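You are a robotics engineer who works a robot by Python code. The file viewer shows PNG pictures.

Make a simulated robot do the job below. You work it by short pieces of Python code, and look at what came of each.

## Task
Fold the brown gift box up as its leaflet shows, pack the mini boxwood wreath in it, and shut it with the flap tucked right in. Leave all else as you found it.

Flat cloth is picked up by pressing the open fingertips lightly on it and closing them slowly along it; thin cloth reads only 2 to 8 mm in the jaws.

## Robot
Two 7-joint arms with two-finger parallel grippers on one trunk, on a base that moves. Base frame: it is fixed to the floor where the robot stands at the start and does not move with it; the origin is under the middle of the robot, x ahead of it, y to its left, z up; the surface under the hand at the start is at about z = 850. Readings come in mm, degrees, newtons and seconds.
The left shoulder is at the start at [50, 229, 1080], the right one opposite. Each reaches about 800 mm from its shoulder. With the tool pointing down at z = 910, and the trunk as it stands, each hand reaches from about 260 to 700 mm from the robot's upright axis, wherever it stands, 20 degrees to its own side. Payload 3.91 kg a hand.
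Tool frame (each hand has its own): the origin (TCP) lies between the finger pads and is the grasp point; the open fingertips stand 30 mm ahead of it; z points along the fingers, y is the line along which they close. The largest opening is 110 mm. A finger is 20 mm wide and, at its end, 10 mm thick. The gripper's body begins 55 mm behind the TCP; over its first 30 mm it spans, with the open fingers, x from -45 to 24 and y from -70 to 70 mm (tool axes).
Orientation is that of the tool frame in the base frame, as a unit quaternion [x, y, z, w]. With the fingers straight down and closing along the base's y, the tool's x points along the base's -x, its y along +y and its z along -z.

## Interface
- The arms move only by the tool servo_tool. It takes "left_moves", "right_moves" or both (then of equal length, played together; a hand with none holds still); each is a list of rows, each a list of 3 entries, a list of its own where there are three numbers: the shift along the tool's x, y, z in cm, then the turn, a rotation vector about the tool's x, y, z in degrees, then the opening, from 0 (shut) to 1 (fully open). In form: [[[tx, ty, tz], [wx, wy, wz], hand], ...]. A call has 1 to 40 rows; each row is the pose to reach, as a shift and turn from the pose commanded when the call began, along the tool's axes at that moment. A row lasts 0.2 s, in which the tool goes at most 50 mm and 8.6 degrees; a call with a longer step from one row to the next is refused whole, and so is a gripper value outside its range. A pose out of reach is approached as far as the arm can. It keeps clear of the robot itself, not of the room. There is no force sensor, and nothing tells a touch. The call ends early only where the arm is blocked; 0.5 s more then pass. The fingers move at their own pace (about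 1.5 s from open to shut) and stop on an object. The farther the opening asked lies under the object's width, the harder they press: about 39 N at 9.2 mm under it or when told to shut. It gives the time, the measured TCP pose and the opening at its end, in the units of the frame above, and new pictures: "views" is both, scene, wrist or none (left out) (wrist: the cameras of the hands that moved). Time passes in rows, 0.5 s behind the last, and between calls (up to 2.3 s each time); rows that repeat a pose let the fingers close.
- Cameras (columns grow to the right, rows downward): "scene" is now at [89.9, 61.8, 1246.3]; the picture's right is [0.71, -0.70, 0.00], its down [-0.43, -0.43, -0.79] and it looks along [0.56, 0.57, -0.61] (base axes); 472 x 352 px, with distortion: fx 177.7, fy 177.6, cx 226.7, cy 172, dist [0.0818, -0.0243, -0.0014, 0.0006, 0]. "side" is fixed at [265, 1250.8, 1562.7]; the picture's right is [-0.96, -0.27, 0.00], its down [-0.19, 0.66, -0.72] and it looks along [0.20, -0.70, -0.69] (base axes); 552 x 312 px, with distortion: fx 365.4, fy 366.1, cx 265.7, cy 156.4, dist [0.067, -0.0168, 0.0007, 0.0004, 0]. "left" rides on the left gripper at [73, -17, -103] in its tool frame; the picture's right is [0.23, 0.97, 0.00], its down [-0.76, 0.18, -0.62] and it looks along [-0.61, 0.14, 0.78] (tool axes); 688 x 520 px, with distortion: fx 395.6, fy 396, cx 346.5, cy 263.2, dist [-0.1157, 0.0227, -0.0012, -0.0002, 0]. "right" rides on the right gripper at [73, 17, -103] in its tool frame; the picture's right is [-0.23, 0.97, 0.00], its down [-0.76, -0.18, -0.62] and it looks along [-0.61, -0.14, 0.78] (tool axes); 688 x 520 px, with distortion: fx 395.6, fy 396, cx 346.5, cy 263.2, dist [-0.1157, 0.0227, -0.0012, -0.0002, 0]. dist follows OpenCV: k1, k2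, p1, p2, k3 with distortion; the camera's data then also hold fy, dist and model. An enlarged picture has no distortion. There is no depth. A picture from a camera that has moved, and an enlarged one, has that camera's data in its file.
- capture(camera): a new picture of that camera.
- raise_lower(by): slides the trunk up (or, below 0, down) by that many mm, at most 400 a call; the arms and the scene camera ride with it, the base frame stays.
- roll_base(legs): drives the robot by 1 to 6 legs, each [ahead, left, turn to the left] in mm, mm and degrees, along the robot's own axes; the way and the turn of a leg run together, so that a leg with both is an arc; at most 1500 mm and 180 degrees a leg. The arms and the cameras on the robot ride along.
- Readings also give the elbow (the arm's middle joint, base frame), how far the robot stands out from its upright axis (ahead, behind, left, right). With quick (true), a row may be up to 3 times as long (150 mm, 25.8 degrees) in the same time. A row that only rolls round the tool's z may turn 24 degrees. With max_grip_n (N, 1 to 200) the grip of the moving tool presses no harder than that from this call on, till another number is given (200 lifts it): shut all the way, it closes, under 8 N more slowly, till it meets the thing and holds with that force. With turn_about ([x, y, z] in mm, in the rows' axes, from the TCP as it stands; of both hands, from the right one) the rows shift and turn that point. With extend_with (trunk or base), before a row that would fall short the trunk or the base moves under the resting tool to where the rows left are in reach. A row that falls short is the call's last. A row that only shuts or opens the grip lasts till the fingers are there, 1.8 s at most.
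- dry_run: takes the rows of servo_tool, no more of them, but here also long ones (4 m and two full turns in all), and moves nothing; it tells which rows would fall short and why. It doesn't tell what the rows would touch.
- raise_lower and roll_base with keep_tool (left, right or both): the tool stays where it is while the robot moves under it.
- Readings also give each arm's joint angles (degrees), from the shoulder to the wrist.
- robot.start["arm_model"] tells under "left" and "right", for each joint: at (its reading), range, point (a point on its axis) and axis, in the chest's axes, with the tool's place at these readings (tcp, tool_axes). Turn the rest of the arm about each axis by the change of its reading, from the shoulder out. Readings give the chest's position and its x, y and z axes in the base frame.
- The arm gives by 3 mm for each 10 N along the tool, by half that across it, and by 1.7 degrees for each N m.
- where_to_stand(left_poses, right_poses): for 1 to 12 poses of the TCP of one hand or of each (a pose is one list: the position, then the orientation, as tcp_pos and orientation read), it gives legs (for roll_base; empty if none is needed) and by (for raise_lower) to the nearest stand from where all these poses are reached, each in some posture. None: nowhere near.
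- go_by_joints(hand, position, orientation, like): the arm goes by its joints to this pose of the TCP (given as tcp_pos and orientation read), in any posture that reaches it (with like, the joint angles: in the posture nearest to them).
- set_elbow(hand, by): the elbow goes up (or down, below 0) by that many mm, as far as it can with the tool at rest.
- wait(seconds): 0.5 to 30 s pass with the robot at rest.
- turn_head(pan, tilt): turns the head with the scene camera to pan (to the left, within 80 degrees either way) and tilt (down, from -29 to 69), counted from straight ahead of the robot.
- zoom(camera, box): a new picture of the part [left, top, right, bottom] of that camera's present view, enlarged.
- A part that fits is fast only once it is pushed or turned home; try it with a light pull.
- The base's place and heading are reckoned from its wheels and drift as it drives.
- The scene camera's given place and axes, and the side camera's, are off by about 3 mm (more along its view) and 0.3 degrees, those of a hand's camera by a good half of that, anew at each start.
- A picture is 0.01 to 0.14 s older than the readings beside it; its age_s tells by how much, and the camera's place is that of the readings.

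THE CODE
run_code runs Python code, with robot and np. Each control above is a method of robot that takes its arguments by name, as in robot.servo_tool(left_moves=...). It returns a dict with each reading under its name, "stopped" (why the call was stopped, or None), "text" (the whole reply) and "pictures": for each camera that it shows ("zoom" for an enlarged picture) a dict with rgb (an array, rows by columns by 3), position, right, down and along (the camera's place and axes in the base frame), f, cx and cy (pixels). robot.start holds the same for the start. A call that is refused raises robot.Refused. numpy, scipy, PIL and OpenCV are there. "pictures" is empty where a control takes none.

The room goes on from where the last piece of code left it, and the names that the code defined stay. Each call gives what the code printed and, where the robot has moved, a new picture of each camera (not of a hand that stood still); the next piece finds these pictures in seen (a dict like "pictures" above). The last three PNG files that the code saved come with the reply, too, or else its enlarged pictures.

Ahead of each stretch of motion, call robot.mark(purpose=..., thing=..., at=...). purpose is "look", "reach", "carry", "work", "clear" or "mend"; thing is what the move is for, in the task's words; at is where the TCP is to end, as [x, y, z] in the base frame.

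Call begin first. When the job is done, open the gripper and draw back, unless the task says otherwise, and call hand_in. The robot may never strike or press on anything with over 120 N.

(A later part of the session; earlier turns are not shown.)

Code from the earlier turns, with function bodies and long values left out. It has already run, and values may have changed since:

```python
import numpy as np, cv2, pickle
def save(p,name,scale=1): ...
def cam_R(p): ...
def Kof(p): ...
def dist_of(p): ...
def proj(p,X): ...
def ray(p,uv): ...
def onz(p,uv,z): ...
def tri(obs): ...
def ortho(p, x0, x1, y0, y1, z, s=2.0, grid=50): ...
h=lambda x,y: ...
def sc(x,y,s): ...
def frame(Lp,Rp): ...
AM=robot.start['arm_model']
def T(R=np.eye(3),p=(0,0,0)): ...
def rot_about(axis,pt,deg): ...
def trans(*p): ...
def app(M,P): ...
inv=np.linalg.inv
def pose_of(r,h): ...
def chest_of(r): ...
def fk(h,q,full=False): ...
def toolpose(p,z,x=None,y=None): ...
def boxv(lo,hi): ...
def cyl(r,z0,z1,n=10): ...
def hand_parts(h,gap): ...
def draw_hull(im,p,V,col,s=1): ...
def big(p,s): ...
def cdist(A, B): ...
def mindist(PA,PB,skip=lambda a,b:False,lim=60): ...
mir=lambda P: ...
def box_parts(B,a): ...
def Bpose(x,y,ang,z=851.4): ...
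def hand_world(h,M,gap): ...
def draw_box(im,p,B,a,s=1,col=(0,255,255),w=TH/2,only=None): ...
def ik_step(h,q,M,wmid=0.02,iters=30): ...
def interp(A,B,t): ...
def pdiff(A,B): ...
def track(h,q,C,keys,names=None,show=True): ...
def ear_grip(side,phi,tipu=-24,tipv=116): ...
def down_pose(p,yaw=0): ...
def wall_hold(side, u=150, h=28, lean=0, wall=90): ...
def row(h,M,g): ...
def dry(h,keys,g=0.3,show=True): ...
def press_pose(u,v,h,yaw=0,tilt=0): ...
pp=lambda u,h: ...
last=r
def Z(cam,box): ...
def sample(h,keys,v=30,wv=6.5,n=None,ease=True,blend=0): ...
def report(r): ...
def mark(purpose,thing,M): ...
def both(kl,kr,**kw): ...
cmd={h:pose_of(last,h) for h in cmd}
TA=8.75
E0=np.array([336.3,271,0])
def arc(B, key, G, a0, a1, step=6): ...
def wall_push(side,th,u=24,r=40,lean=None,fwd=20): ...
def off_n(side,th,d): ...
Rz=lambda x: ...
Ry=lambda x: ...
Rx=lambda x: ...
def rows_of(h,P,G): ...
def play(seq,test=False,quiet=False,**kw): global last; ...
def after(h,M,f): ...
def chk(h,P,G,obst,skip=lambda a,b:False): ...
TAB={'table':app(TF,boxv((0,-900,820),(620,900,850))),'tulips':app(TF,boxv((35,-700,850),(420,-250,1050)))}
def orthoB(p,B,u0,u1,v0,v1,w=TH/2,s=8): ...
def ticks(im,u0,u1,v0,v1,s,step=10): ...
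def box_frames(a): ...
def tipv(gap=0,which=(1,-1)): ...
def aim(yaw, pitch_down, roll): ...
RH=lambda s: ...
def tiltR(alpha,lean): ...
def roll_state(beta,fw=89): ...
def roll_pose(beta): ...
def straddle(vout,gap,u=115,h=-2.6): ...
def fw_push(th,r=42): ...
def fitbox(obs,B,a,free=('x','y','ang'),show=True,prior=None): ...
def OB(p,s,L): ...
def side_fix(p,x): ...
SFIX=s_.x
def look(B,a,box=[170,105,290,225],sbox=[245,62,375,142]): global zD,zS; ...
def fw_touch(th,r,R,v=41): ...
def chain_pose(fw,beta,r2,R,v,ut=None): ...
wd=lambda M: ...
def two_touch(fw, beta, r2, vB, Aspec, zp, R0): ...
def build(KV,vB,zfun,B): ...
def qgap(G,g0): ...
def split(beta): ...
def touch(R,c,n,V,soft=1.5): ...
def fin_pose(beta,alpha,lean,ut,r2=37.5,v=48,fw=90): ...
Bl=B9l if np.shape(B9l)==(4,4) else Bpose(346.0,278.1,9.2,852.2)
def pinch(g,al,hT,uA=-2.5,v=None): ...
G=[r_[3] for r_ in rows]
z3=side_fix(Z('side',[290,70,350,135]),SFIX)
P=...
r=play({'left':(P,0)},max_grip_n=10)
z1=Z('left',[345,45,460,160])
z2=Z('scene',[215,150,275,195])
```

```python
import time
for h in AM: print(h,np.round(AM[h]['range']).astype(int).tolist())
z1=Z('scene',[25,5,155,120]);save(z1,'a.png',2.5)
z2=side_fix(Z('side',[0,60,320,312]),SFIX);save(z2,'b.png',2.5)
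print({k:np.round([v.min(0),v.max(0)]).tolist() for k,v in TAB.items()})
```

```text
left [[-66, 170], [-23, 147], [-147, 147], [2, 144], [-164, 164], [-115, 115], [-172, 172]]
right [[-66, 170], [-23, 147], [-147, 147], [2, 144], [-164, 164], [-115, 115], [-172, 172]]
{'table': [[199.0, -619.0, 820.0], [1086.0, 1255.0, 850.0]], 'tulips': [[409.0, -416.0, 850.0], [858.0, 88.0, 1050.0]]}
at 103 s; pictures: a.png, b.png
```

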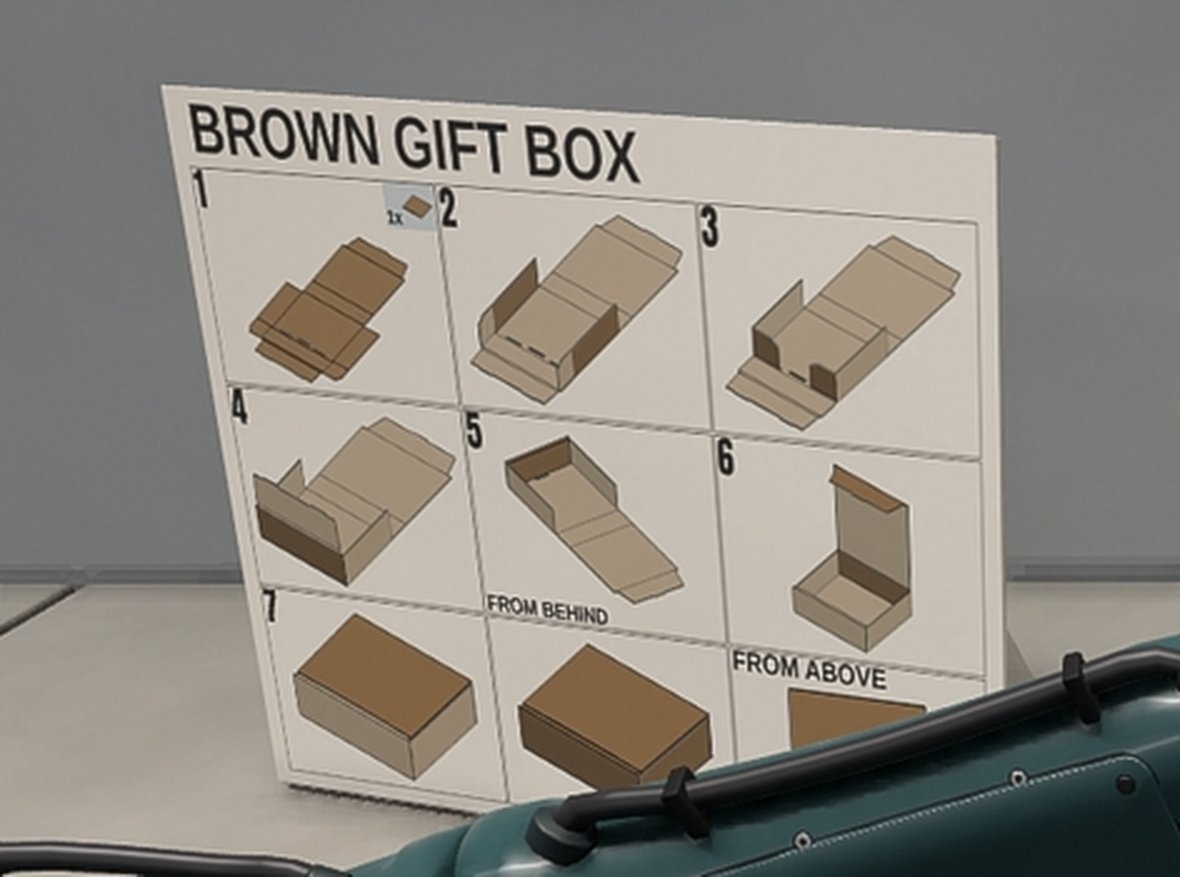

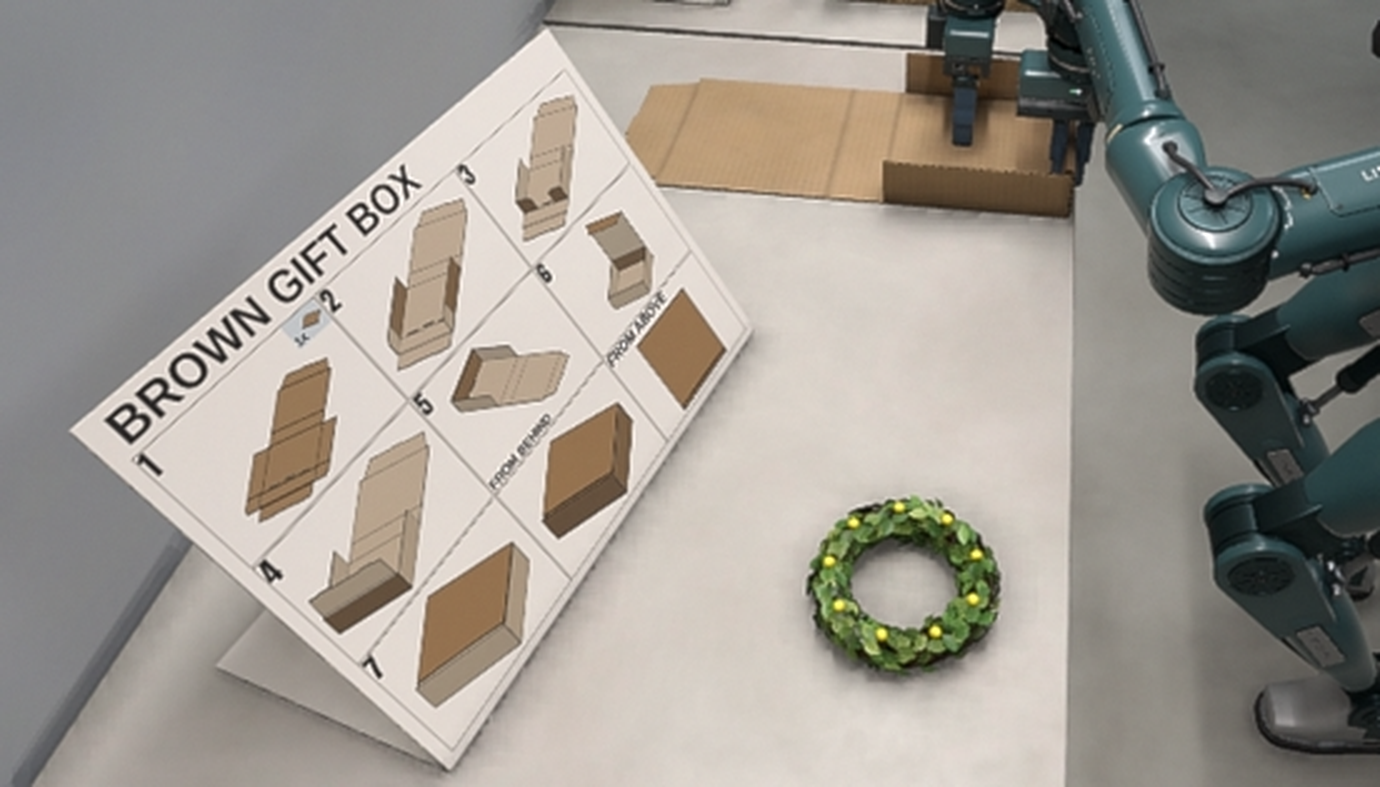

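```python
TF=Bpose(E0[0],E0[1],TA,850.)
def tf(X): return np.round(app(inv(TF),X),1)
S=2.5
for nm,uv in dict(nearcorner=(752,332),farcorner=(449,770),back=(218,665),edge1=(1074,230),edge2=(1064,770),gap1=(548,22),gap2=(930,45)).items():
    print(nm,tf(onz(z2,[sc(*uv,S)],850)))
for nm,a,b in (('topR',(999,135),(548,28)),('topL',(163,85),(68,430)),('botL',(281,782),(446,765))):
    X,e=tri([(z1,sc(*a,S)),(z2,sc(*b,S))]);print(nm,tf(X),e)
z3=side_fix(Z('side',[235,208,312,288]),SFIX);save(z3,'a.png',2.5)
z4=Z('scene',[270,20,472,200]);save(z4,'b.png',2.5)
print(tf(Bl[:3,3]),tf(TAB['tulips']))
```

```text
nearcorner [[282.6 293.    0. ]]
farcorner [[389.9 698.6   0. ]]
back [[573.9 649.7   0. ]]
edge1 [[  5.7 119.3   0. ]]
edge2 [[  5.8 648.9   0. ]]
gap1 [[ 637.5 -191.9    0. ]]
gap2 [[ 176.2 -196.2    0. ]]
topR [[423.4 256.  267.3]] [array([ 0. , -0.1]), array([0. , 0.1])]
topL [[529.9 664.2 268.6]] [array([ 0.2, -0.8]), array([0.4, 0.6])]
botL [[386.2 701.2   8.5]] [array([ 1.4, -2.1]), array([1.3, 1.5])]
[[10.7  5.6  2.2]] [[  35. -700.    0.]
 [  35. -700.  200.]
 [  35. -250.    0.]
 [  35. -250.  200.]
 [ 420. -700.    0.]
 [ 420. -700.  200.]
 [ 420. -250.    0.]
 [ 420. -250.  200.]]
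at 103 s; pictures: a.png, b.png
```

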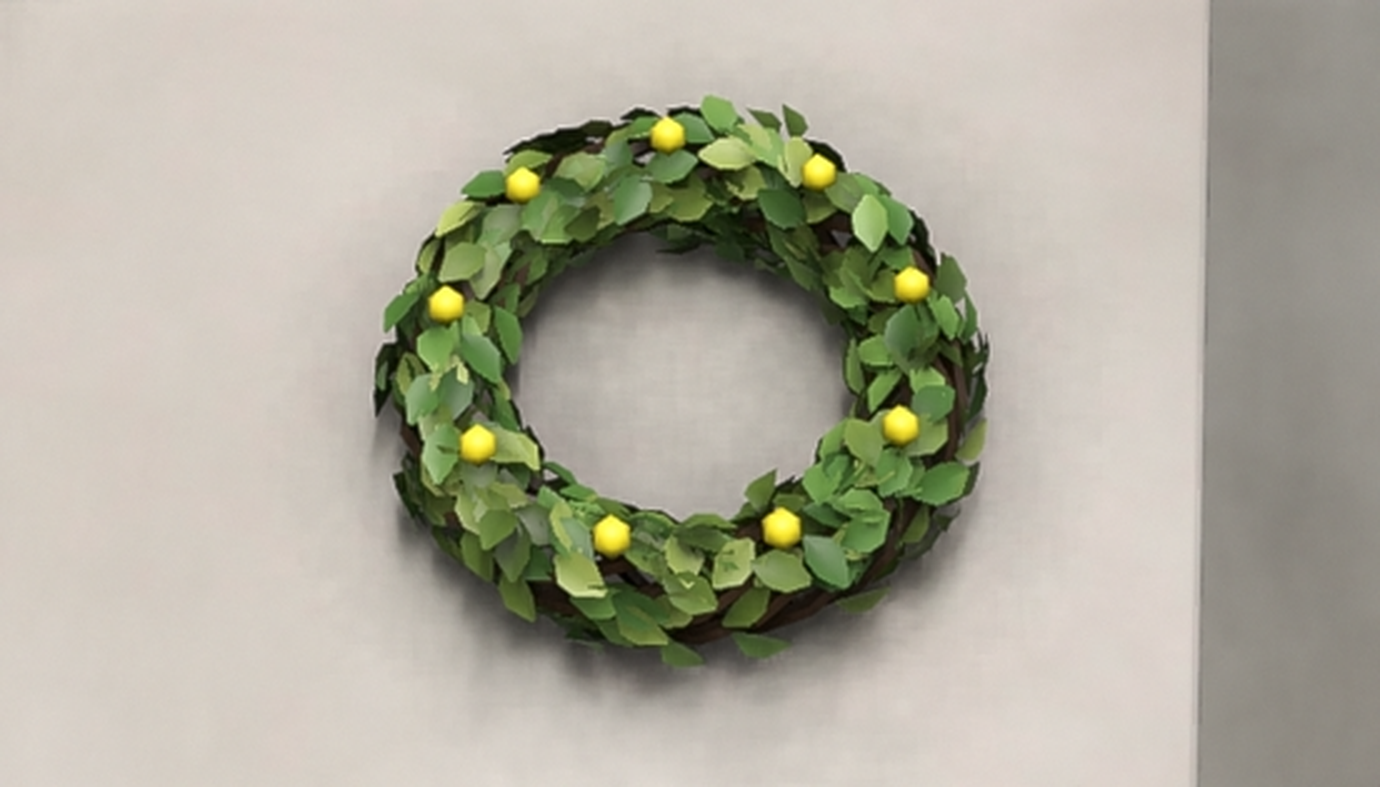

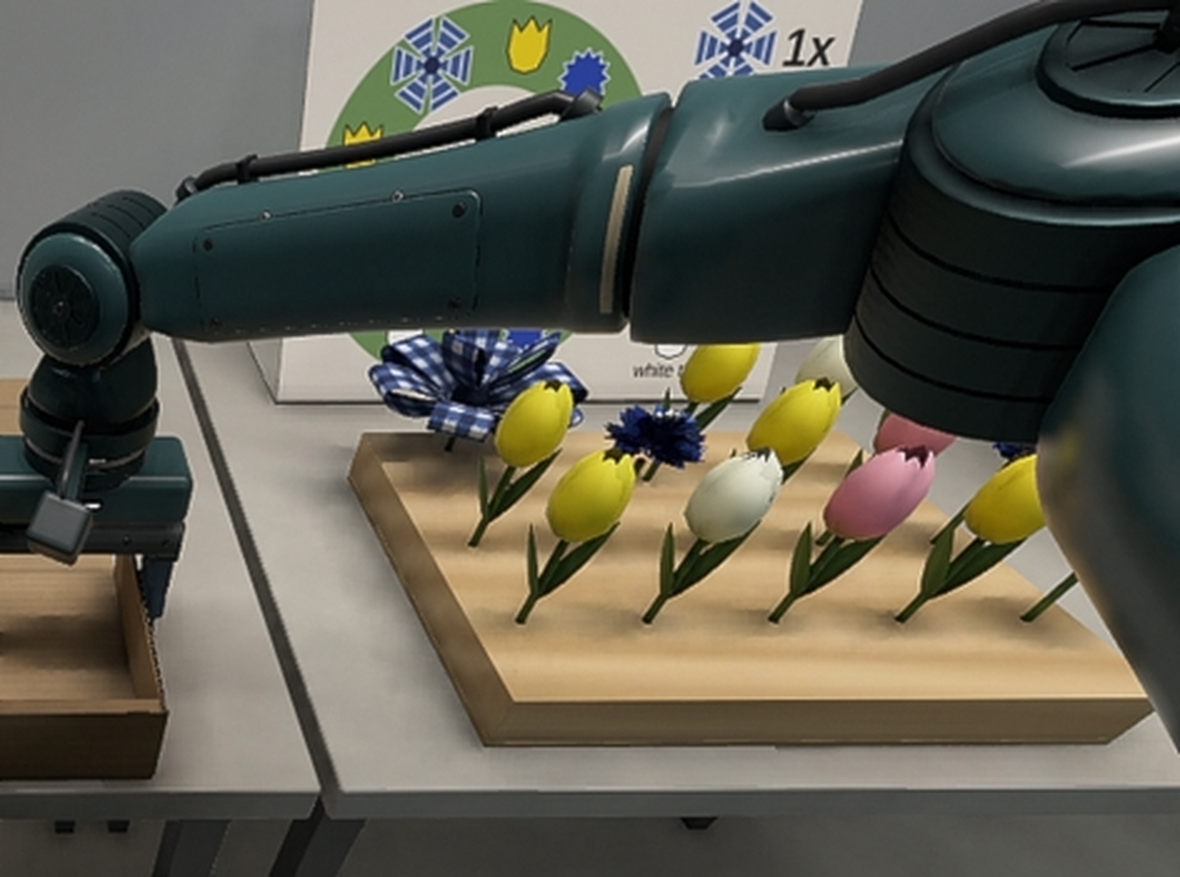

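```python
def tb(n,t,psi,z=1.3): return TF@Bpose(n,t,psi,z)
LEAF={'leaflet':app(TF,np.array([(281,293,0),(388,700,0),(423,256,268),(530,664,269),(468,244,0),(574,650,0)],float))}
bs=[(521,183),(667,135),(819,171),(911,284),(900,425),(781,526),(611,536),(477,444),(446,304)]
Wb=onz(z3,[sc(*b,2.5) for b in bs],850+28);Wc=Wb.mean(0);print('wreath',tf(Wc),np.round(np.linalg.norm(Wb-Wc,axis=1),1))
WRE={'wreath':app(T(np.eye(3),(Wc[0],Wc[1],850)),cyl(72,0,32))}
for uv in [(484,745),(349,480)]: print('block',tf(onz(z4,[sc(*uv,2.5)],850 if uv[1]>700 else 850)))
C0=chest_of(last);print(np.round(inv(TF)@C0,2))
qL=np.array(last['left joints'] if 'left joints' in last else [77,23,-77,101,80,-100,-13],float);print([k for k in last.keys()])
aF=dict(sL=90,sR=90,eL=90,eR=90,fw=90,st=90,iw=90)
def flapG(cam=1,uc=431,vt=58):
    # tool z = -v ; tool x = -u*cam (camera to the crease side for cam=1)
    return toolpose((uc,vt+30,0),(0,-1,0),x=(-cam,0,0))
curl=[(0,0,0),(15,15,15),(30,30,32),(45,45,52),(60,60,74),(72,72,92),(80,82,100),(82,88,95),(78,97,84)]
Bf=tb(145,-60,105)
rob=lambda n,t,hd:TF@Bpose(n,t,hd,0)
R0=inv(TF)@Bpose(-72.4,213.4,8.4,850);print(np.round(R0[:3,3],1))
def chest_at(n,t,hd): return rob(n,t,hd)@inv(TF@R0)@C0
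C1=chest_at(-455,5,15)
for cam in (1,-1):
    keys=[Bf@box_frames(dict(bk=b,lid=l,fl=f))['fl']@flapG(cam) for b,l,f in curl]
    rng=np.random.default_rng(0);sol=[]
    for k in range(30):
        lo,hi=np.array(AM['left']['range']).T
        q,e1,e2=ik_step('left',lo+(hi-lo)*rng.uniform(.15,.85,7),inv(C1)@keys[0],iters=60)
        if e1<1 and e2<1 and not any(np.abs(q-s).max()<25 for s in sol): sol.append(q)
    print('cam',cam);[print('  ',np.round(s)) for s in sol]
```

```text
wreath [[120.8 533.8  28. ]] [52.9 52.1 52.7 52.3 52.4 52.2 52.7 52.4 52.3]
block [[  35.9 -285.3    0. ]]
block [[ 312.  -284.9    0. ]]
[[ 1.0000e+00  1.0000e-02 -0.0000e+00 -4.1384e+02]
 [-1.0000e-02  1.0000e+00 -0.0000e+00  7.7400e+00]
 [ 0.0000e+00  0.0000e+00  1.0000e+00  2.3770e+02]
 [ 0.0000e+00  0.0000e+00  0.0000e+00  1.0000e+00]]
['stopped', 'text', 'time', 'left_tcp_pos', 'left_orientation', 'left_finger_gap', 'left_joint angles', 'left_elbow', 'right_tcp_pos', 'right_orientation', 'right_finger_gap', 'right_joint angles', 'right_elbow', "left joints allow a turn about the tool's z of", 'trunk travel left (down, up)', 'robot x, y, heading', 'stands out', 'chest position', 'chest axes', 'head pan, tilt', 'pictures']
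[-412.7    5.2    0. ]
cam 1
   [ 35.  55. -79. 121. 130.  69.  14.]
   [-12.  14. -12. 121. -39. -24. 138.]
   [ -14.  -16.    6.  121. -151.   20. -132.]
   [  58.   55. -105.  121.  -45.  -78. -157.]
   [-14. -10.   3. 121.  16. -18.  65.]
   [ -3.  36. -30. 121. 127.  42. -11.]
cam -1
   [  60.   55. -107.  121.  135.   79. -156.]
   [ -14.   -8.    1.  121.   11.  -17. -108.]
   [ -14.  -16.    6.  121. -150.   20.   47.]
   [-12.  13. -12. 121. -39. -24. -43.]
   [  59.   55. -107.  121.  -45.  -79.   24.]
   [  2.  41. -38. 121. -53. -48.  -5.]
at 103 s; pictures: none, as the robot has not moved
```

```python
print(last['trunk travel left (down, up)'],last['stands out'],np.round(AM['left']['point'],0))
for cam,q0 in ((1,[35,55,-79,121,-50,-69,-166]),(1,[-12,14,-12,121,-39,-24,138]),(1,[35,55,-79,121,130,69,14]),(-1,[2,41,-38,121,-53,-48,-5])):
    keys=[Bf@box_frames(dict(bk=b,lid=l,fl=f))['fl']@flapG(cam) for b,l,f in curl]
    print('cam',cam);track('left',np.array(q0,float),C1,keys,[str(c) for c in curl])
```

```text
[-306.0, 197.0] [581.0, 295.0, 391.0, 347.0] [[ 50. 165.   0.]
 [ 50. 229.   0.]
 [ 43. 317.  28.]
 [ 47. 523. 100.]
 [136. 484. 111.]
 [304. 368. 118.]
 [304. 368.  63.]]
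cam 1
l (0, 0, 0) [  39   56  -83  121  -49  -70 -164] margin 7 err 0.0 elbow [-149.  712.  942.]
l (15, 15, 15) [ 117   29 -147  135   -9  -97 -172] margin 0 err 27.6 elbow [  12.  669. 1200.]
l (30, 30, 32) [ 158  -23 -147  135   33  -71 -172] margin 0 err 74.9 elbow [1.000e+00 3.670e+02 1.342e+03]
l (45, 45, 52) [ 170  -23 -147  119   63  -46 -172] margin 0 err 89.0 elbow [ -50.  344. 1362.]
l (60, 60, 74) [ 170  -23 -147  113   64  -60 -172] margin 0 err 218.4 elbow [ -50.  344. 1362.]
l (72, 72, 92) [ 108  -23 -123   86   31  -98  -18] margin 0 err 275.9 elbow [ 138.  421. 1166.]
l (80, 82, 100) [  82  -23 -113   75    1 -101  -61] margin 0 err 17.6 elbow [ 144.  422. 1041.]
l (82, 88, 95) [  74  -23 -110   71   -8  -99  -68] margin 0 err 13.1 elbow [ 136.  418. 1003.]
l (78, 97, 84) [  67  -23 -106   69  -16  -97  -66] margin 0 err 2.0 elbow [125. 413. 973.]
cam 1
l (0, 0, 0) [-12  13 -12 121 -39 -24 137] margin 22 err 0.0 elbow [-231.  482.  788.]
l (15, 15, 15) [ 10  31 -30 135 -30 -58  97] margin 8 err 0.0 elbow [-165.  602.  824.]
l (30, 30, 32) [ 39  22 -51 134 -27 -86  49] margin 9 err 0.0 elbow [-25. 611. 869.]
l (45, 45, 52) [ 55   5 -65 120 -29 -98   5] margin 16 err 0.0 elbow [ 72. 553. 919.]
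l (60, 60, 74) [ 61  -8 -77 100 -31 -99 -35] margin 14 err 0.0 elbow [109. 488. 944.]
l (72, 72, 92) [ 61 -16 -86  85 -30 -97 -65] margin 7 err 0.0 elbow [115. 447. 948.]
l (80, 82, 100) [ 59 -20 -91  75 -31 -95 -83] margin 3 err 0.0 elbow [110. 424. 939.]
l (82, 88, 95) [ 56 -21 -92  71 -33 -93 -84] margin 2 err 0.0 elbow [103. 413. 928.]
l (78, 97, 84) [ 52 -21 -91  69 -37 -91 -78] margin 1 err 0.0 elbow [ 94. 408. 915.]
cam 1
l (0, 0, 0) [ 35  55 -78 121 130  68  14] margin 22 err 0.0 elbow [-157.  707.  932.]
l (15, 15, 15) [ 50  54 -76 135 151  78 -47] margin 8 err 0.0 elbow [-117.  720.  965.]
l (30, 30, 32) [  55   31  -65  134  160   93 -115] margin 4 err 0.0 elbow [-10. 663. 937.]
l (45, 45, 52) [  64    9  -71  120  157  102 -167] margin 5 err 0.0 elbow [ 84. 576. 957.]
l (60, 60, 74) [  88   -5  -97  103  164  107 -172] margin 0 err 47.2 elbow [ 138.  516. 1075.]
l (72, 72, 92) [ 102  -16 -114  100  164   99 -172] margin 0 err 117.3 elbow [ 143.  460. 1140.]
l (80, 82, 100) [ 116  -23 -124  105  164   88 -172] margin 0 err 174.1 elbow [ 127.  416. 1199.]
l (82, 88, 95) [ 114  -23 -128  101  164   86 -172] margin 0 err 158.1 elbow [ 131.  419. 1189.]
l (78, 97, 84) [ 103  -23 -128   94  164   90 -172] margin 0 err 130.1 elbow [ 144.  424. 1140.]
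cam -1
l (0, 0, 0) [  2  42 -38 121 -53 -48  -5] margin 22 err 0.0 elbow [-218.  628.  848.]
l (15, 15, 15) [ 25  46 -49 135 -31 -68 -64] margin 8 err 0.0 elbow [-148.  675.  887.]
l (30, 30, 32) [  51   29  -62  134  -22  -91 -119] margin 9 err 0.0 elbow [-14. 653. 920.]
l (45, 45, 52) [  75   11  -80  120  -14 -106 -156] margin 9 err 0.0 elbow [  94.  596. 1010.]
l (60, 60, 74) [ 114  -14 -116  100   28 -101 -160] margin 8 err 0.0 elbow [ 126.  463. 1200.]
l (72, 72, 92) [ 122  -23 -132   88   46  -91 -172] margin 0 err 113.0 elbow [ 116.  413. 1223.]
l (80, 82, 100) [ 115  -23 -144   84   49  -94 -172] margin 0 err 209.4 elbow [ 130.  422. 1191.]
l (82, 88, 95) [ 109  -23 -147   81   47  -96 -172] margin 0 err 228.4 elbow [ 139.  427. 1162.]
l (78, 97, 84) [ 104  -23 -147   78   44  -97 -172] margin 0 err 221.3 elbow [ 144.  429. 1139.]
at 103 s; pictures: none, as the robot has not moved
```

```python
def chest_up(dz,C=C0): return trans((0,0,dz))@C if np.shape(trans((0,0,1)))==(4,4) else None
try: Cu=trans((0,0,150))@C0
except Exception: Cu=trans(0,0,150)@C0
for name,C,Bt in (('up150 psi97',Cu,tb(97,-40,97)),('base',chest_at(-485,-60,5),tb(97,-40,97))):
    keys=[Bt@box_frames(dict(bk=b,lid=l,fl=f))['fl']@flapG(1) for b,l,f in curl]
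    print(name,'flap edge n',tf(app(Bt,(431,83,0)))[0],'rear corner',tf(app(Bt,(183,96,0)))[0])
    for q0 in ([-12,14,-12,121,-39,-24,138],[10,45,-50,121,-50,-50,170]):
        track('left',np.array(q0,float),C,keys,[str(c) for c in curl]);print()
```

```text
up150 psi97 flap edge n [-37.9 377.7   1.3] rear corner [-20.6 129.9   1.3]
l (0, 0, 0) [-28   0  22 100 -33  22 131] margin 23 err 0.0 elbow [-187.  439.  956.]
l (15, 15, 15) [-36   9  13 126 -49  -3 110] margin 18 err 0.0 elbow [-229.  481.  980.]
l (30, 30, 32) [-27  33 -14 142 -53 -44  68] margin 2 err 0.0 elbow [-184.  597.  995.]
l (45, 45, 52) [ -3  25 -44 139 -59 -67   7] margin 5 err 0.0 elbow [-73. 565. 950.]
l (60, 60, 74) [  9  13 -61 121 -68 -76 -39] margin 22 err 0.0 elbow [ -8. 508. 937.]
l (72, 72, 92) [ 13   7 -68 105 -72 -79 -69] margin 29 err 0.0 elbow [ 16. 478. 937.]
l (80, 82, 100) [ 14   4 -72  92 -75 -79 -85] margin 26 err 0.0 elbow [ 25. 463. 939.]
l (82, 88, 95) [ 14   2 -72  86 -76 -79 -84] margin 25 err 0.0 elbow [ 26. 455. 939.]
l (78, 97, 84) [ 14   2 -72  83 -77 -78 -75] margin 24 err 0.0 elbow [ 24. 451. 938.]

l (0, 0, 0) [-27  -4  25 100 -44  25 139] margin 19 err 0.0 elbow [-177.  421.  952.]
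l (15, 15, 15) [-37  10  13 126 -58  -3 119] margin 18 err 0.0 elbow [-230.  485.  982.]
l (30, 30, 32) [-26  36 -15 142 -54 -46  71] margin 2 err 0.0 elbow [-178.  612. 1002.]
l (45, 45, 52) [ -1  26 -45 139 -59 -68   8] margin 5 err 0.0 elbow [-68. 572. 952.]
l (60, 60, 74) [ 10  13 -62 121 -68 -77 -39] margin 22 err 0.0 elbow [ -4. 511. 938.]
l (72, 72, 92) [ 14   7 -69 105 -72 -79 -69] margin 29 err 0.0 elbow [ 19. 480. 938.]
l (80, 82, 100) [ 15   4 -72  92 -74 -80 -85] margin 26 err 0.0 elbow [ 27. 464. 939.]
l (82, 88, 95) [ 15   2 -73  86 -75 -79 -84] margin 25 err 0.0 elbow [ 28. 456. 939.]
l (78, 97, 84) [ 14   2 -73  83 -77 -79 -75] margin 24 err 0.0 elbow [ 26. 452. 938.]

base flap edge n [-37.9 377.7   1.3] rear corner [-20.6 129.9   1.3]
l (0, 0, 0) [-18  33   9 113 -15  -9 140] margin 31 err 0.0 elbow [-241.  528.  837.]
l (15, 15, 15) [-16  59   5 129 -17 -34 118] margin 14 err 0.0 elbow [-227.  627.  929.]
l (30, 30, 32) [ 26  67 -29 139  -6 -61  71] margin 4 err 0.0 elbow [-136.  664.  976.]
l (45, 45, 52) [ 54  45 -56 138 -10 -86  15] margin 6 err 0.0 elbow [  0. 621. 962.]
l (60, 60, 74) [ 65  27 -76 127 -19 -97 -29] margin 16 err 0.0 elbow [ 83. 556. 973.]
l (72, 72, 92) [ 65  18 -87 117 -25 -99 -62] margin 15 err 0.0 elbow [107. 513. 961.]
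l (80, 82, 100) [ 62  14 -93 110 -29 -98 -83] margin 16 err 0.0 elbow [108. 491. 943.]
l (82, 88, 95) [ 59  13 -93 106 -32 -97 -84] margin 18 err 0.0 elbow [102. 483. 928.]
l (78, 97, 84) [ 54  13 -91 104 -36 -94 -79] margin 20 err 0.0 elbow [ 90. 480. 909.]

l (0, 0, 0) [-18  35   9 113 -22  -9 147] margin 24 err 0.0 elbow [-242.  534.  841.]
l (15, 15, 15) [-16  61   4 129 -20 -35 122] margin 14 err 0.0 elbow [-227.  634.  940.]
l (30, 30, 32) [ 27  67 -30 139  -7 -61  72] margin 4 err 0.0 elbow [-136.  666.  979.]
l (45, 45, 52) [ 55  45 -56 138 -10 -86  15] margin 6 err 0.0 elbow [  0. 621. 963.]
l (60, 60, 74) [ 65  27 -77 127 -19 -98 -28] margin 16 err 0.0 elbow [ 83. 557. 974.]
l (72, 72, 92) [ 65  18 -87 117 -24 -99 -62] margin 15 err 0.0 elbow [107. 513. 962.]
l (80, 82, 100) [ 62  14 -93 110 -29 -98 -82] margin 16 err 0.0 elbow [108. 491. 944.]
l (82, 88, 95) [ 59  13 -94 106 -32 -97 -84] margin 18 err 0.0 elbow [103. 483. 929.]
l (78, 97, 84) [ 55  13 -92 104 -36 -94 -79] margin 20 err 0.0 elbow [ 91. 480. 910.]
at 103 s; pictures: none, as the robot has not moved
```

```python
def trk(h,q,C,keys):
    lo,hi=np.array(AM[h]['range']).T;Q=[];w_=0
    q,e1,e2=ik_step(h,q,inv(C)@keys[0],iters=40);Q.append(q);w_=max(e1,e2);prev=keys[0]
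    for M in keys[1:]:
        d,a=pdiff(prev,M);n=max(1,int(np.ceil(max(d/70,a/18))))
        for t in np.linspace(0,1,n+1)[1:]:
            q,e1,e2=ik_step(h,q,inv(C)@interp(prev,M,t),iters=12);w_=max(w_,e1,e2);Q.append(q)
        prev=M
    Q=np.array(Q);return Q,w_,np.minimum(Q-lo,hi-Q).min(0)
Bt=tb(100,-45,98)
keys=[Bt@box_frames(dict(bk=b,lid=l,fl=f))['fl']@flapG(1) for b,l,f in curl]
def Rpress(u,v,h,lean=42,gap=20,yaw=0):
    # upper finger's pad edge on (u,v,h); hand leans toward -u
    z=np.array([np.sin(np.radians(lean)),0,-np.cos(np.radians(lean))]);y=np.array([np.cos(np.radians(lean)),0,np.sin(np.radians(lean))])
    R=Rz(yaw)[:3,:3]@np.c_[np.cross(y,z),y,z]
    return T(R,np.array([u,v,h])-R[:,1]*gap/2-30*R[:,2])
t0=time.time()
for n_,t_,hd in [(-520,5,0),(-520,5,10),(-560,5,10),(-560,5,20),(-520,-40,10),(-560,-40,10),(-520,60,10),(-560,60,0),(-560,60,10)]:
  for dz in (0,-60):
    C=trans((0,0,dz))@chest_at(n_,t_,hd)
    Q,w_,m=trk('left',np.array([5,45,-35,110,-45,-45,160.]),C,keys)
    qr,e1,e2=ik_step('right',np.array([70,20,-80,60,60,-60,0.]),inv(C)@Bt@Rpress(3,0,54),iters=60)
    print((n_,t_,hd,dz),'err',round(w_),'margin',m.astype(int),'q6',Q[:,5].max().round(),'q0',Q[0].round(),'R',qr.round(),round(e1))
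print(time.time()-t0)
```

```text
(-520, 5, 0, 0) err 0 margin [ 49  25  44   5 135  11  30] q6 -18.0 q0 [-17.  24.   6. 118. -28. -18. 142.] R [ 80.  13. -64.  35. 107. -87.  11.] 0
(-520, 5, 0, -60) err 0 margin [ 50  22  34   4 144   9  30] q6 -29.0 q0 [-15.  34.   6. 126. -19. -29. 142.] R [ 86.  13. -66.  35. 109. -90.  15.] 0
(-520, 5, 10, 0) err 0 margin [ 62  11  34  14 136  17  30] q6 -19.0 q0 [ -3.  26.  -9. 111. -28. -19. 141.] R [ 74.  34. -62.  57. 108. -83.  21.] 0
(-520, 5, 10, -60) err 0 margin [ 67   9  30  12 144  17  30] q6 -31.0 q0 [  1.  35. -12. 119. -19. -31. 141.] R [ 81.  34. -64.  57. 111. -87.  25.] 0
(-560, 5, 10, 0) err 0 margin [ 70   9  32  22 136  24  30] q6 -19.0 q0 [  5.  25. -12. 104. -27. -19. 141.] R [ 80.  24. -63.  34. 107. -87.  10.] 0
(-560, 5, 10, -60) err 0 margin [ 69   8  31  21 145  25  31] q6 -30.0 q0 [ 10.  33. -16. 112. -19. -30. 141.] R [ 86.  24. -64.  34. 109. -91.  14.] 0
(-560, 5, 20, 0) err 17 margin [ 76   0  32  32 137  32  31] q6 -18.0 q0 [ 16.  20. -25.  95. -27. -18. 140.] R [ 73.  45. -60.  55. 110. -84.  18.] 0
(-560, 5, 20, -60) err 14 margin [ 64   0  33  31 146  34  32] q6 -28.0 q0 [ 23.  26. -30. 103. -18. -28. 139.] R [ 81.  45. -62.  55. 112. -88.  22.] 0
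(-520, -40, 10, 0) err 0 margin [ 62  19  33  14 141  18  31] q6 -15.0 q0 [ -3.  31.  -5. 108. -21. -15. 141.] R [ 75.  28. -62.  56. 105. -81.  24.] 0
(-520, -40, 10, -60) err 0 margin [ 66  17  30  14 151  18  31] q6 -25.0 q0 [  0.  39.  -7. 116. -13. -25. 141.] R [ 81.  29. -63.  56. 108. -85.  28.] 0
(-560, -40, 10, 0) err 0 margin [ 71  16  31  23 142  25  31] q6 -15.0 q0 [  5.  30. -10. 100. -21. -15. 141.] R [ 80.  18. -62.  32. 105. -85.  12.] 0
(-560, -40, 10, -60) err 0 margin [ 69  16  29  22 151  26  31] q6 -25.0 q0 [  9.  38. -13. 108. -13. -25. 140.] R [ 86.  18. -63.  32. 107. -89.  16.] 0
(-520, 60, 10, 0) err 0 margin [ 62   2  37  15 127  16  28] q6 -25.0 q0 [ -3.  20. -15. 114. -36. -25. 143.] R [ 75.  40. -63.  57. 111. -86.  16.] 0
(-520, 60, 10, -60) err 0 margin [ 69   0  34  12 136  15  30] q6 -37.0 q0 [  3.  29. -19. 122. -27. -37. 142.] R [ 82.  40. -65.  56. 114. -90.  20.] 0
(-560, 60, 0, 0) err 0 margin [ 59  12  40  14 128  17  28] q6 -24.0 q0 [ -7.  20.  -4. 114. -36. -24. 143.] R [ 83.  10. -59.  17. 101. -94.  -1.] 24
(-560, 60, 0, -60) err 0 margin [ 63  12  34  12 137  15  29] q6 -37.0 q0 [ -3.  30.  -7. 122. -27. -37. 143.] R [ 89.  10. -58.  17. 101. -98.   3.] 24
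(-560, 60, 10, 0) err 1 margin [ 70   0  36  23 128  23  29] q6 -24.0 q0 [  5.  19. -17. 106. -35. -24. 143.] R [ 80.  29. -64.  33. 109. -91.   6.] 0
(-560, 60, 10, -60) err 0 margin [ 70   0  34  21 138  23  30] q6 -36.0 q0 [ 11.  27. -22. 114. -26. -36. 141.] R [ 87.  29. -67.  33. 112. -94.   9.] 0
3.991210699081421
at 103 s; pictures: none, as the robot has not moved
```

```python
Gp=inv(Bl)@cmd['left'];Gp[2,3]=35.8
dzB=Bl[2,3]-850
way=[(-8,-55,13),(-25,-115,38),(-12,-122,62),(45,-88,84),(100,-45,98)]
KL=[Bl@Gp]+[tb(n,t,p,dzB)@Gp for n,t,p in way]
R_up=trans((0,0,85))@cmd['right']
R_wait=tb(-10,-235,90,0)@Rpress(0,0,150,gap=20)
PR=sample('right',[trans((0,0,40))@cmd['right'],R_up,interp(R_up,R_wait,.5)@trans((0,0,-15)),R_wait],v=40,wv=7.5,blend=12)
PL=sample('left',KL,v=28,wv=6.5,blend=25)
d0=7
PLf=[cmd['left']]*(d0-2)+[interp(cmd['left'],KL[0],.5),KL[0]]+PL
GR=[83.6]*4+list(np.linspace(83.6,20,len(PR)-3)[1:]);
print(len(PR),len(PLf))
N=len(PLf);PRf=PR+[PR[-1]]*(N-len(PR));GRf=GR+[GR[-1]]*(N-len(GR))
BLK={'tulips':app(TF,boxv((35,-700,0),(420,-285,180)))}
for i in range(0,N,2):
    Bm=PLf[i]@inv(Gp);bp=box_parts(Bm,aF);hl=hand_world('left',PLf[i],9.5);hr=hand_world('right',PRf[i],GRf[i])
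    print(i,tf(Bm[:3,3])[0,:2],'leaf',mindist(bp,LEAF,lim=99)[0],'wre',mindist(bp,WRE,lim=99)[0],'tul',mindist(bp,BLK,lim=99)[0],'R-box',mindist(hr,bp,lim=99),'R-L',mindist(hr,hl,lim=99),'R-tul',mindist(hr,BLK,lim=99)[0])
play({'left':(PLf,0),'right':(PRf,GRf)},test=True)
track('left',np.array(last['left_joint angles']),C0,KL[1:]);track('right',np.array(last['right_joint angles']),C0,[R_up,R_wait]);
```

```text
11 25
0 [10.7  5.6] leaf 99 wre 99 tul 99 R-box (np.float64(0.0), 'f-tip', 'sR') R-L (np.float64(21.4), 'cam', 'side') R-tul 99
2 [10.7  5.6] leaf 99 wre 99 tul 99 R-box (np.float64(21.4), 'f-tip', 'sR') R-L (np.float64(23.6), 'cam', 'joint') R-tul 99
4 [10.7  5.6] leaf 99 wre 99 tul 99 R-box (np.float64(65.2), 'f+tip', 'sR') R-L (np.float64(74.0), 'f+base', 'side') R-tul 99
6 [10.7  5.6] leaf 99 wre 99 tul 99 R-box (np.float64(91.5), 'f+tip', 'sR') R-L (99, None, None) R-tul 39.5
8 [  3.3 -18.5] leaf 99 wre 99 tul 99 R-box (99, None, None) R-L (99, None, None) R-tul 1.0
10 [-10.1 -63.8] leaf 99 wre 99 tul 99 R-box (99, None, None) R-L (99, None, None) R-tul 19.2
12 [-18.6 -94.7] leaf 78.3 wre 99 tul 99 R-box (99, None, None) R-L (99, None, None) R-tul 19.2
14 [ -22.4 -116.3] leaf 48.1 wre 99 tul 95.0 R-box (99, None, None) R-L (99, None, None) R-tul 19.2
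16 [ -15.5 -120.4] leaf 45.7 wre 99 tul 99 R-box (99, None, None) R-L (np.float64(90.8), 'f+tip', 'body') R-tul 19.2
18 [   1.4 -114.6] leaf 33.3 wre 99 tul 99 R-box (99, None, None) R-L (np.float64(76.2), 'f+tip', 'body') R-tul 19.2
20 [ 34. -95.] leaf 77.7 wre 99 tul 99 R-box (99, None, None) R-L (np.float64(83.7), 'f+tip', 'body') R-tul 19.2
22 [ 76.6 -63.6] leaf 99 wre 64.0 tul 99 R-box (99, None, None) R-L (99, None, None) R-tul 19.2
24 [100. -45.] leaf 99 wre 44.7 tul 99 R-box (99, None, None) R-L (99, None, None) R-tul 19.2
dry: 25 rows; every row is in reach
l 0 [ 83  14 -84 100  84 -95   9] margin 19 err 0.0 elbow [ 235.  548. 1053.]
l 1 [ 89   2 -90  96  89 -90  42] margin 25 err 0.0 elbow [ 251.  486. 1081.]
l 2 [ 92  -2 -94  91  92 -86  66] margin 20 err 0.0 elbow [ 253.  464. 1098.]
l 3 [ 94   0 -96  84  95 -84  78] margin 23 err 0.0 elbow [ 252.  475. 1107.]
l 4 [ 94   3 -98  77  96 -84  81] margin 26 err 0.0 elbow [ 250.  492. 1109.]
r 0 [ 111   13 -112   71  115  -81   52] margin 33 err 0.0 elbow [ 302.  -11. 1189.]
r 1 [106  76 -96 106 133 -77  28] margin 30 err 0.0 elbow [ 141. -284. 1112.]
at 103 s; pictures: scene, side
```

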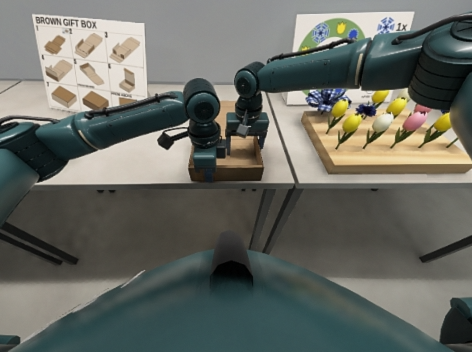

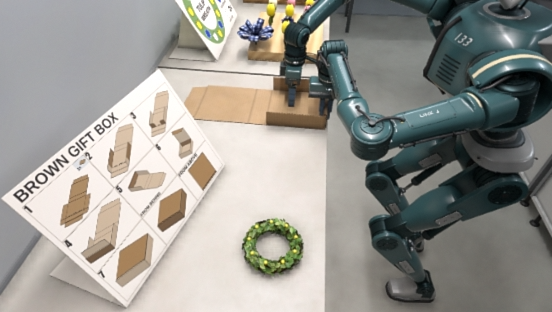

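```python
way=[(-10,-55,13),(-30,-118,38),(-25,-130,62),(38,-92,84),(100,-50,98)]
KL=[Bl@Gp]+[tb(n,t,p,dzB)@Gp for n,t,p in way]
tv=TF[:3,1];nv=TF[:3,0]
R_1=trans(np.array([0,0,40])-8*tv)@cmd['right'];R_up=trans(np.array([0,0,85])-25*tv)@cmd['right']
R_wait=tb(-70,-235,90,0)@Rpress(0,0,165,gap=20)
R_mid=interp(R_up,R_wait,.45);R_mid[:3,3]+=np.array([0,0,18])-25*nv
PR=sample('right',[R_1,R_up,R_mid,R_wait],v=38,wv=7.5,blend=12)
PL=sample('left',KL,v=28,wv=6.5,blend=25)
PLf=[cmd['left']]*(d0-2)+[interp(cmd['left'],KL[0],.5),KL[0]]+PL
GR=[83.6]*4+list(np.linspace(83.6,20,len(PR)-3)[1:]);
N=len(PLf);PRf=PR+[PR[-1]]*(N-len(PR));GRf=GR+[GR[-1]]*(N-len(GR))
res=[]
for i in range(N):
    Bm=PLf[i]@inv(Gp);bp=box_parts(Bm,aF);hl=hand_world('left',PLf[i],9.5);hr=hand_world('right',PRf[i],GRf[i])
    res.append([mindist(bp,LEAF,lim=99)[0],mindist(bp,WRE,lim=99)[0],mindist(bp,BLK,lim=99)[0],mindist(hr,bp,lim=99)[0],mindist(hr,hl,lim=99)[0],mindist(hr,BLK,lim=99)[0]])
res=np.array(res,float);print(res.min(0),res[:6,3],res[:6,4])
ok=play({'left':(PLf,0),'right':(PRf,GRf)},test=True)
if ok and res[:,0].min()>35 and res[:,5].min()>25 and res[:,4].min()>18:
    mark('carry','brown gift box: turn it so that its flap overhangs the table edge',PLf[-1])
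    r=play({'left':(PLf,0),'right':(PRf,GRf)},max_grip_n=30,views='both')
    B10=pose_of(r,'left')@inv(Gp);print(np.round(inv(TF)@B10,3))
```

```text
[47.7 49.6 91.3  1.8 23.6 38.4] [ 1.8  7.  25.4 52.3 61.3 70.1] [23.6 33.1 41.  63.3 69.7 88.9]
dry: 25 rows; every row is in reach
left tcp [397.3 226.  888.7] off [1.3 0.4 0.7] ang 0.3 gap 8.6 q [  80    2  -77   76   77 -100   80] el [ 245  481 1032]
right tcp [3.054e+02 7.000e-01 1.032e+03] off [-1.6 -0.2  1.4] ang 0.1 gap 20.7 q [ 121   86 -105  118  135  -79   33] el [  93 -304 1103]
t 108.4 chest z 1083.6 stopped None
[[-1.36000e-01 -9.91000e-01  2.00000e-03  1.01301e+02]
 [ 9.91000e-01 -1.36000e-01  4.00000e-03 -5.01070e+01]
 [-4.00000e-03  3.00000e-03  1.00000e+00  2.78800e+00]
 [ 0.00000e+00  0.00000e+00  0.00000e+00  1.00000e+00]]
at 108 s; pictures: scene, right, left, side
```

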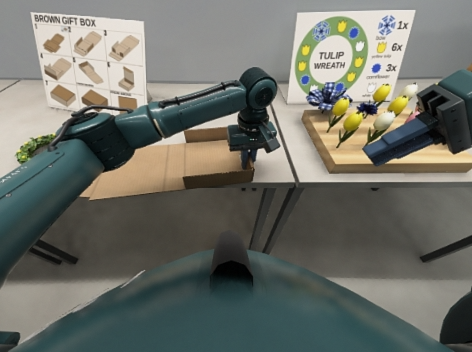

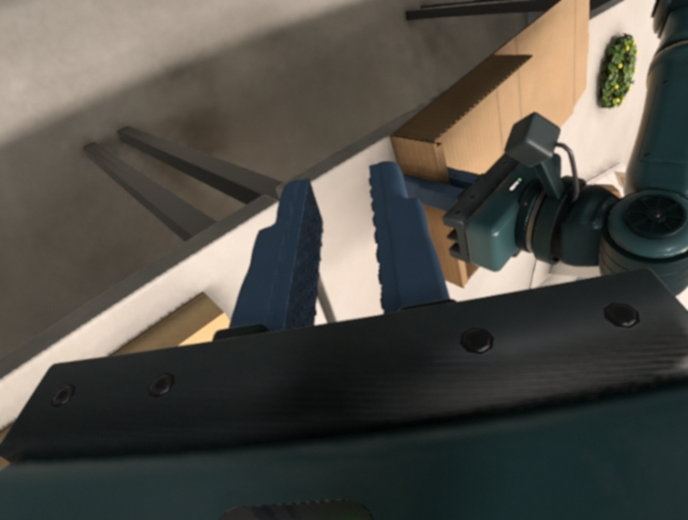

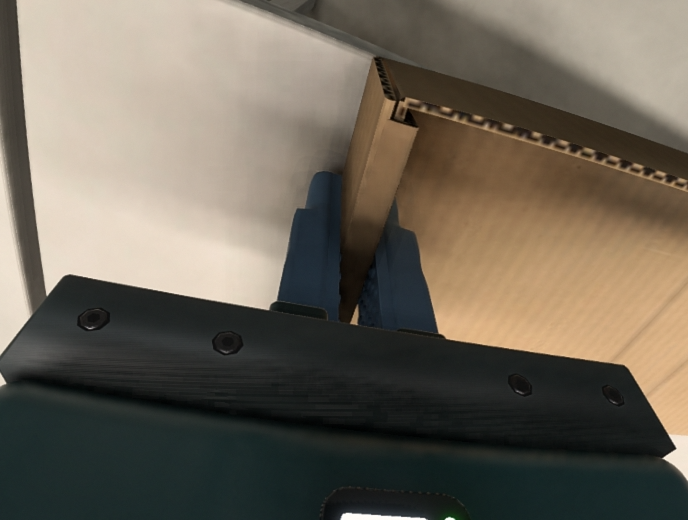

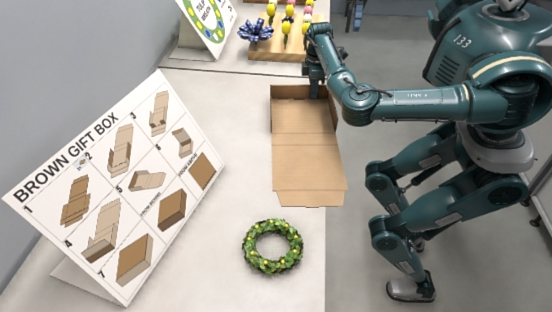

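```python
B10=tb(101,-50,97.9)
look(B10,aF,box=[70,105,270,215],sbox=[235,70,385,215])
z1=Z('left',[345,45,460,160]);save(z1,'c.png',1.5)
```

```text
at 108 s; pictures: a.png, b.png, c.png
```

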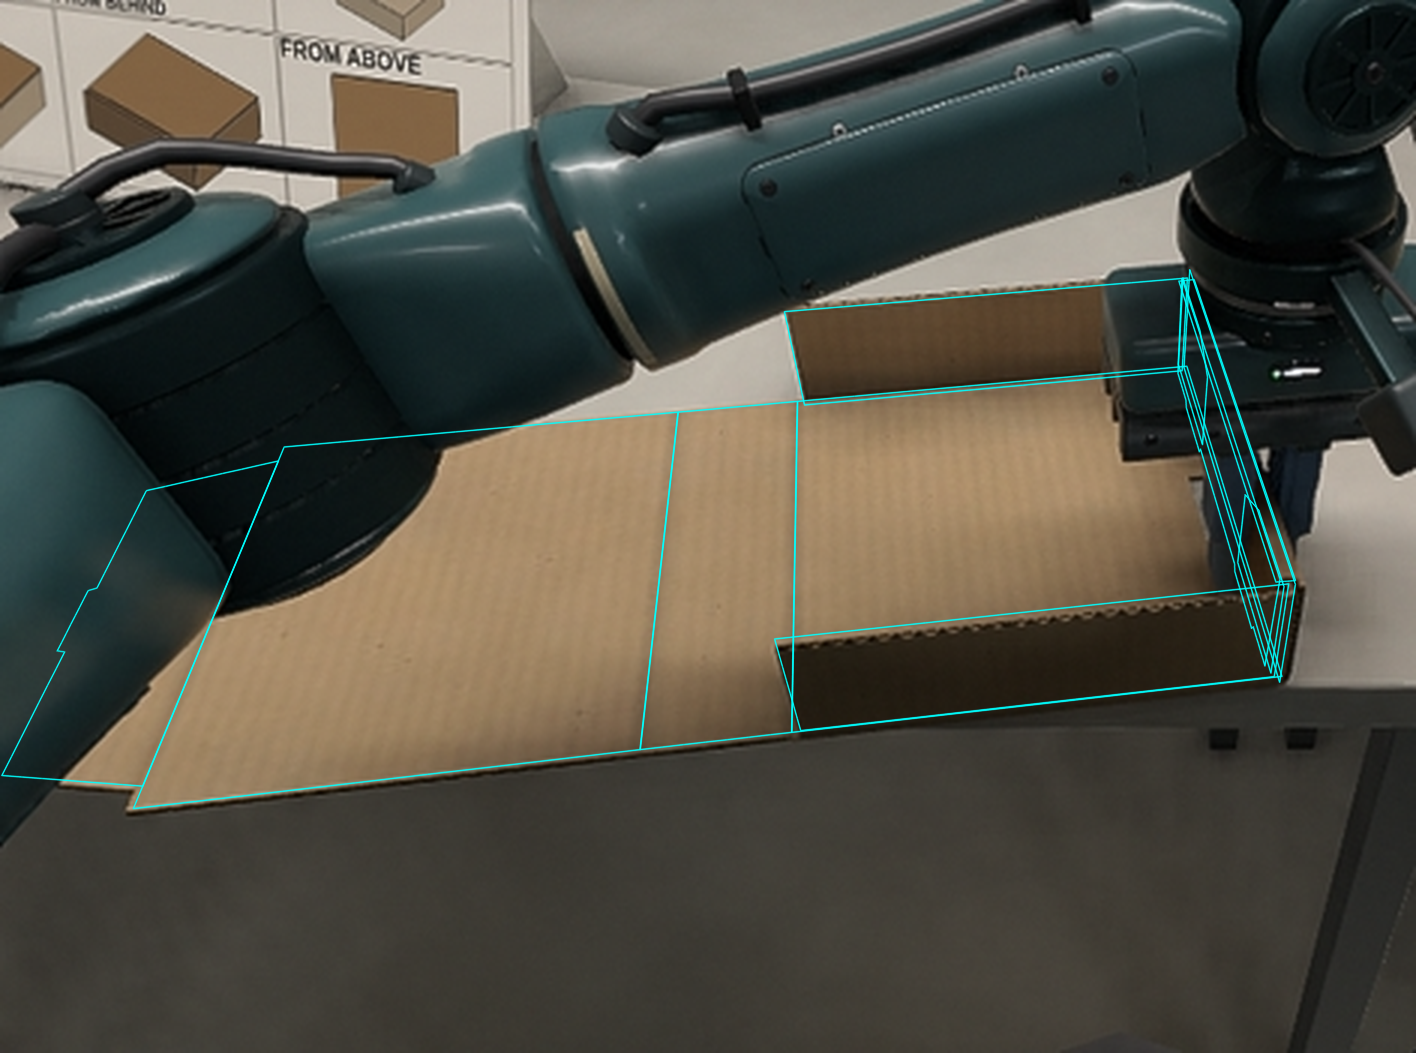

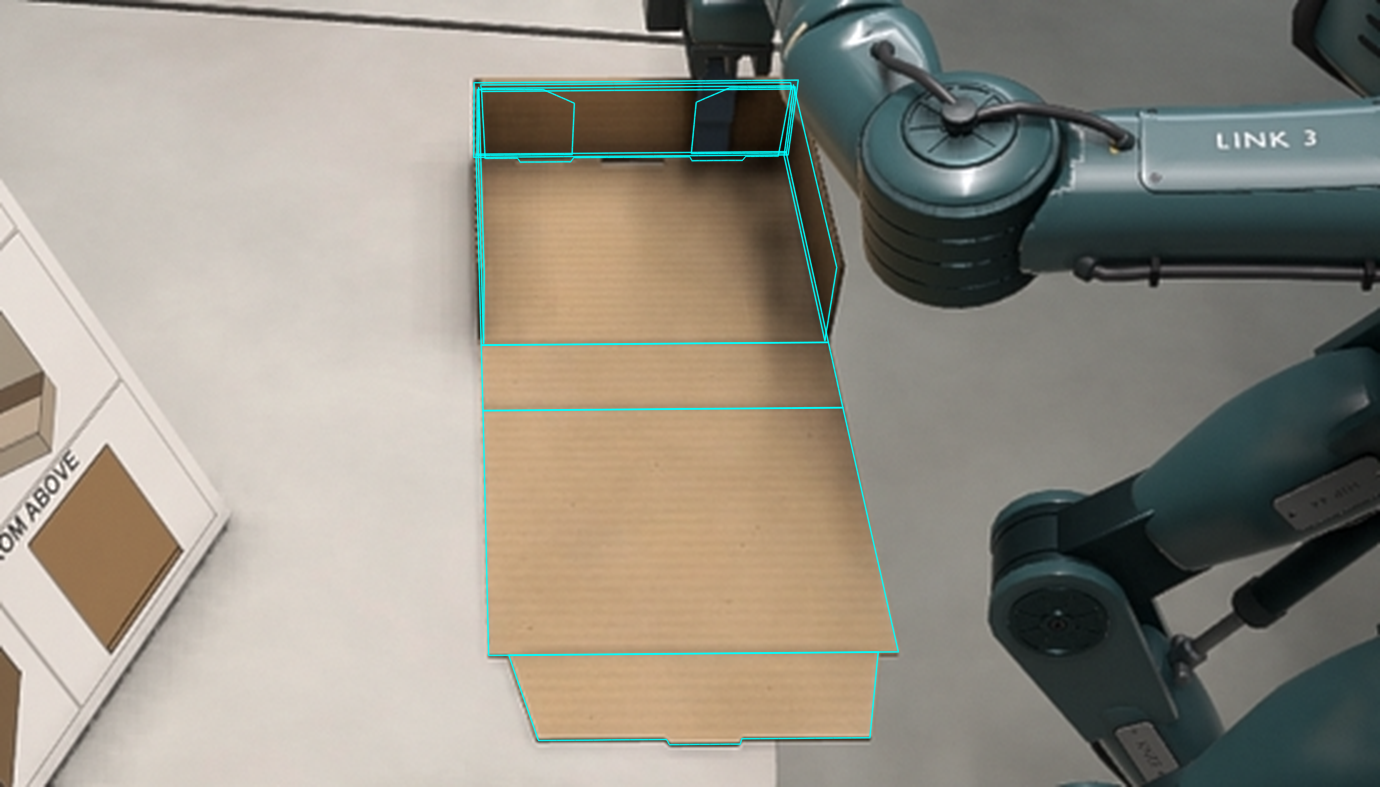

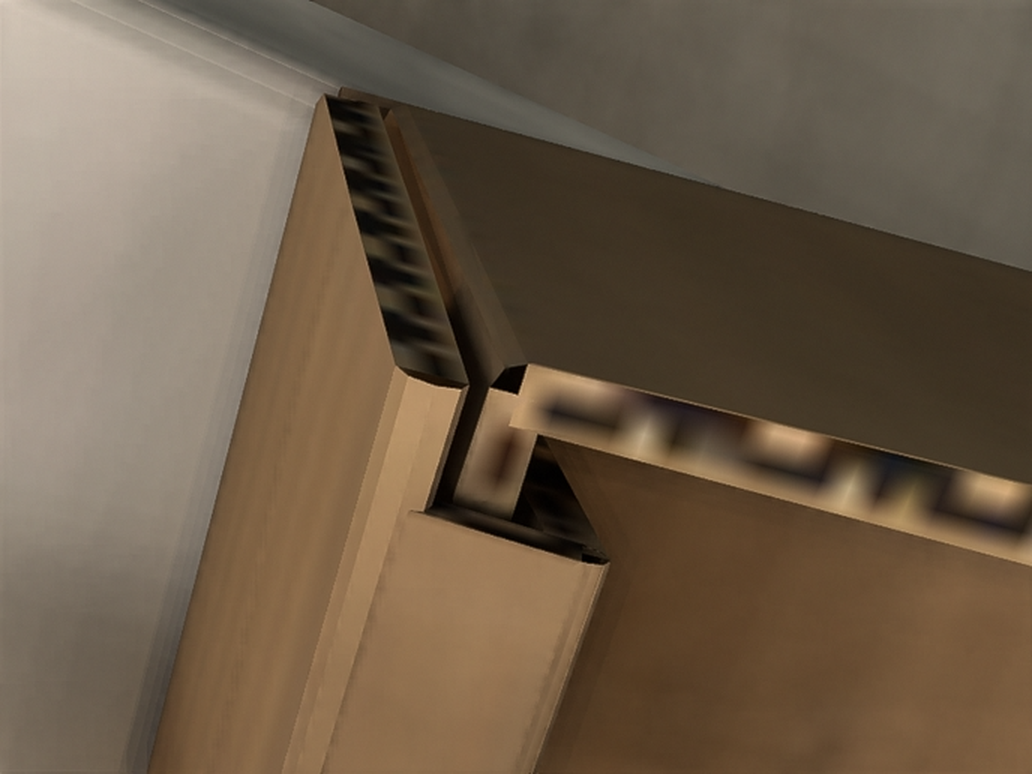

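```python
M1=trans((0,0,-2))@cmd['left']
mark('clear','front wall of the brown gift box',M1)
r=play({'left':([M1]*5,[0,6,9.2,12.5,17])})
z1=Z('left',[345,45,460,160]);save(z1,'c.png',1.5)
z2=side_fix(Z('side',[265,78,340,110]),SFIX);save(z2,'b.png',2.5)
```

```text
left tcp [394.9 225.9 885.3] off [-1.1  0.3 -0.7] ang 0.1 gap 16.9 q [ 79   2 -77  76  76 -99  81] el [ 248  481 1032]
right tcp [3.0570e+02 8.0000e-01 1.0318e+03] off [-1.3 -0.1  1.2] ang 0.1 gap 20.7 q [ 121   86 -105  118  135  -79   33] el [  93 -304 1103]
t 110.7 chest z 1083.6 stopped None
at 111 s; pictures: scene, left, side, c.png, b.png
```

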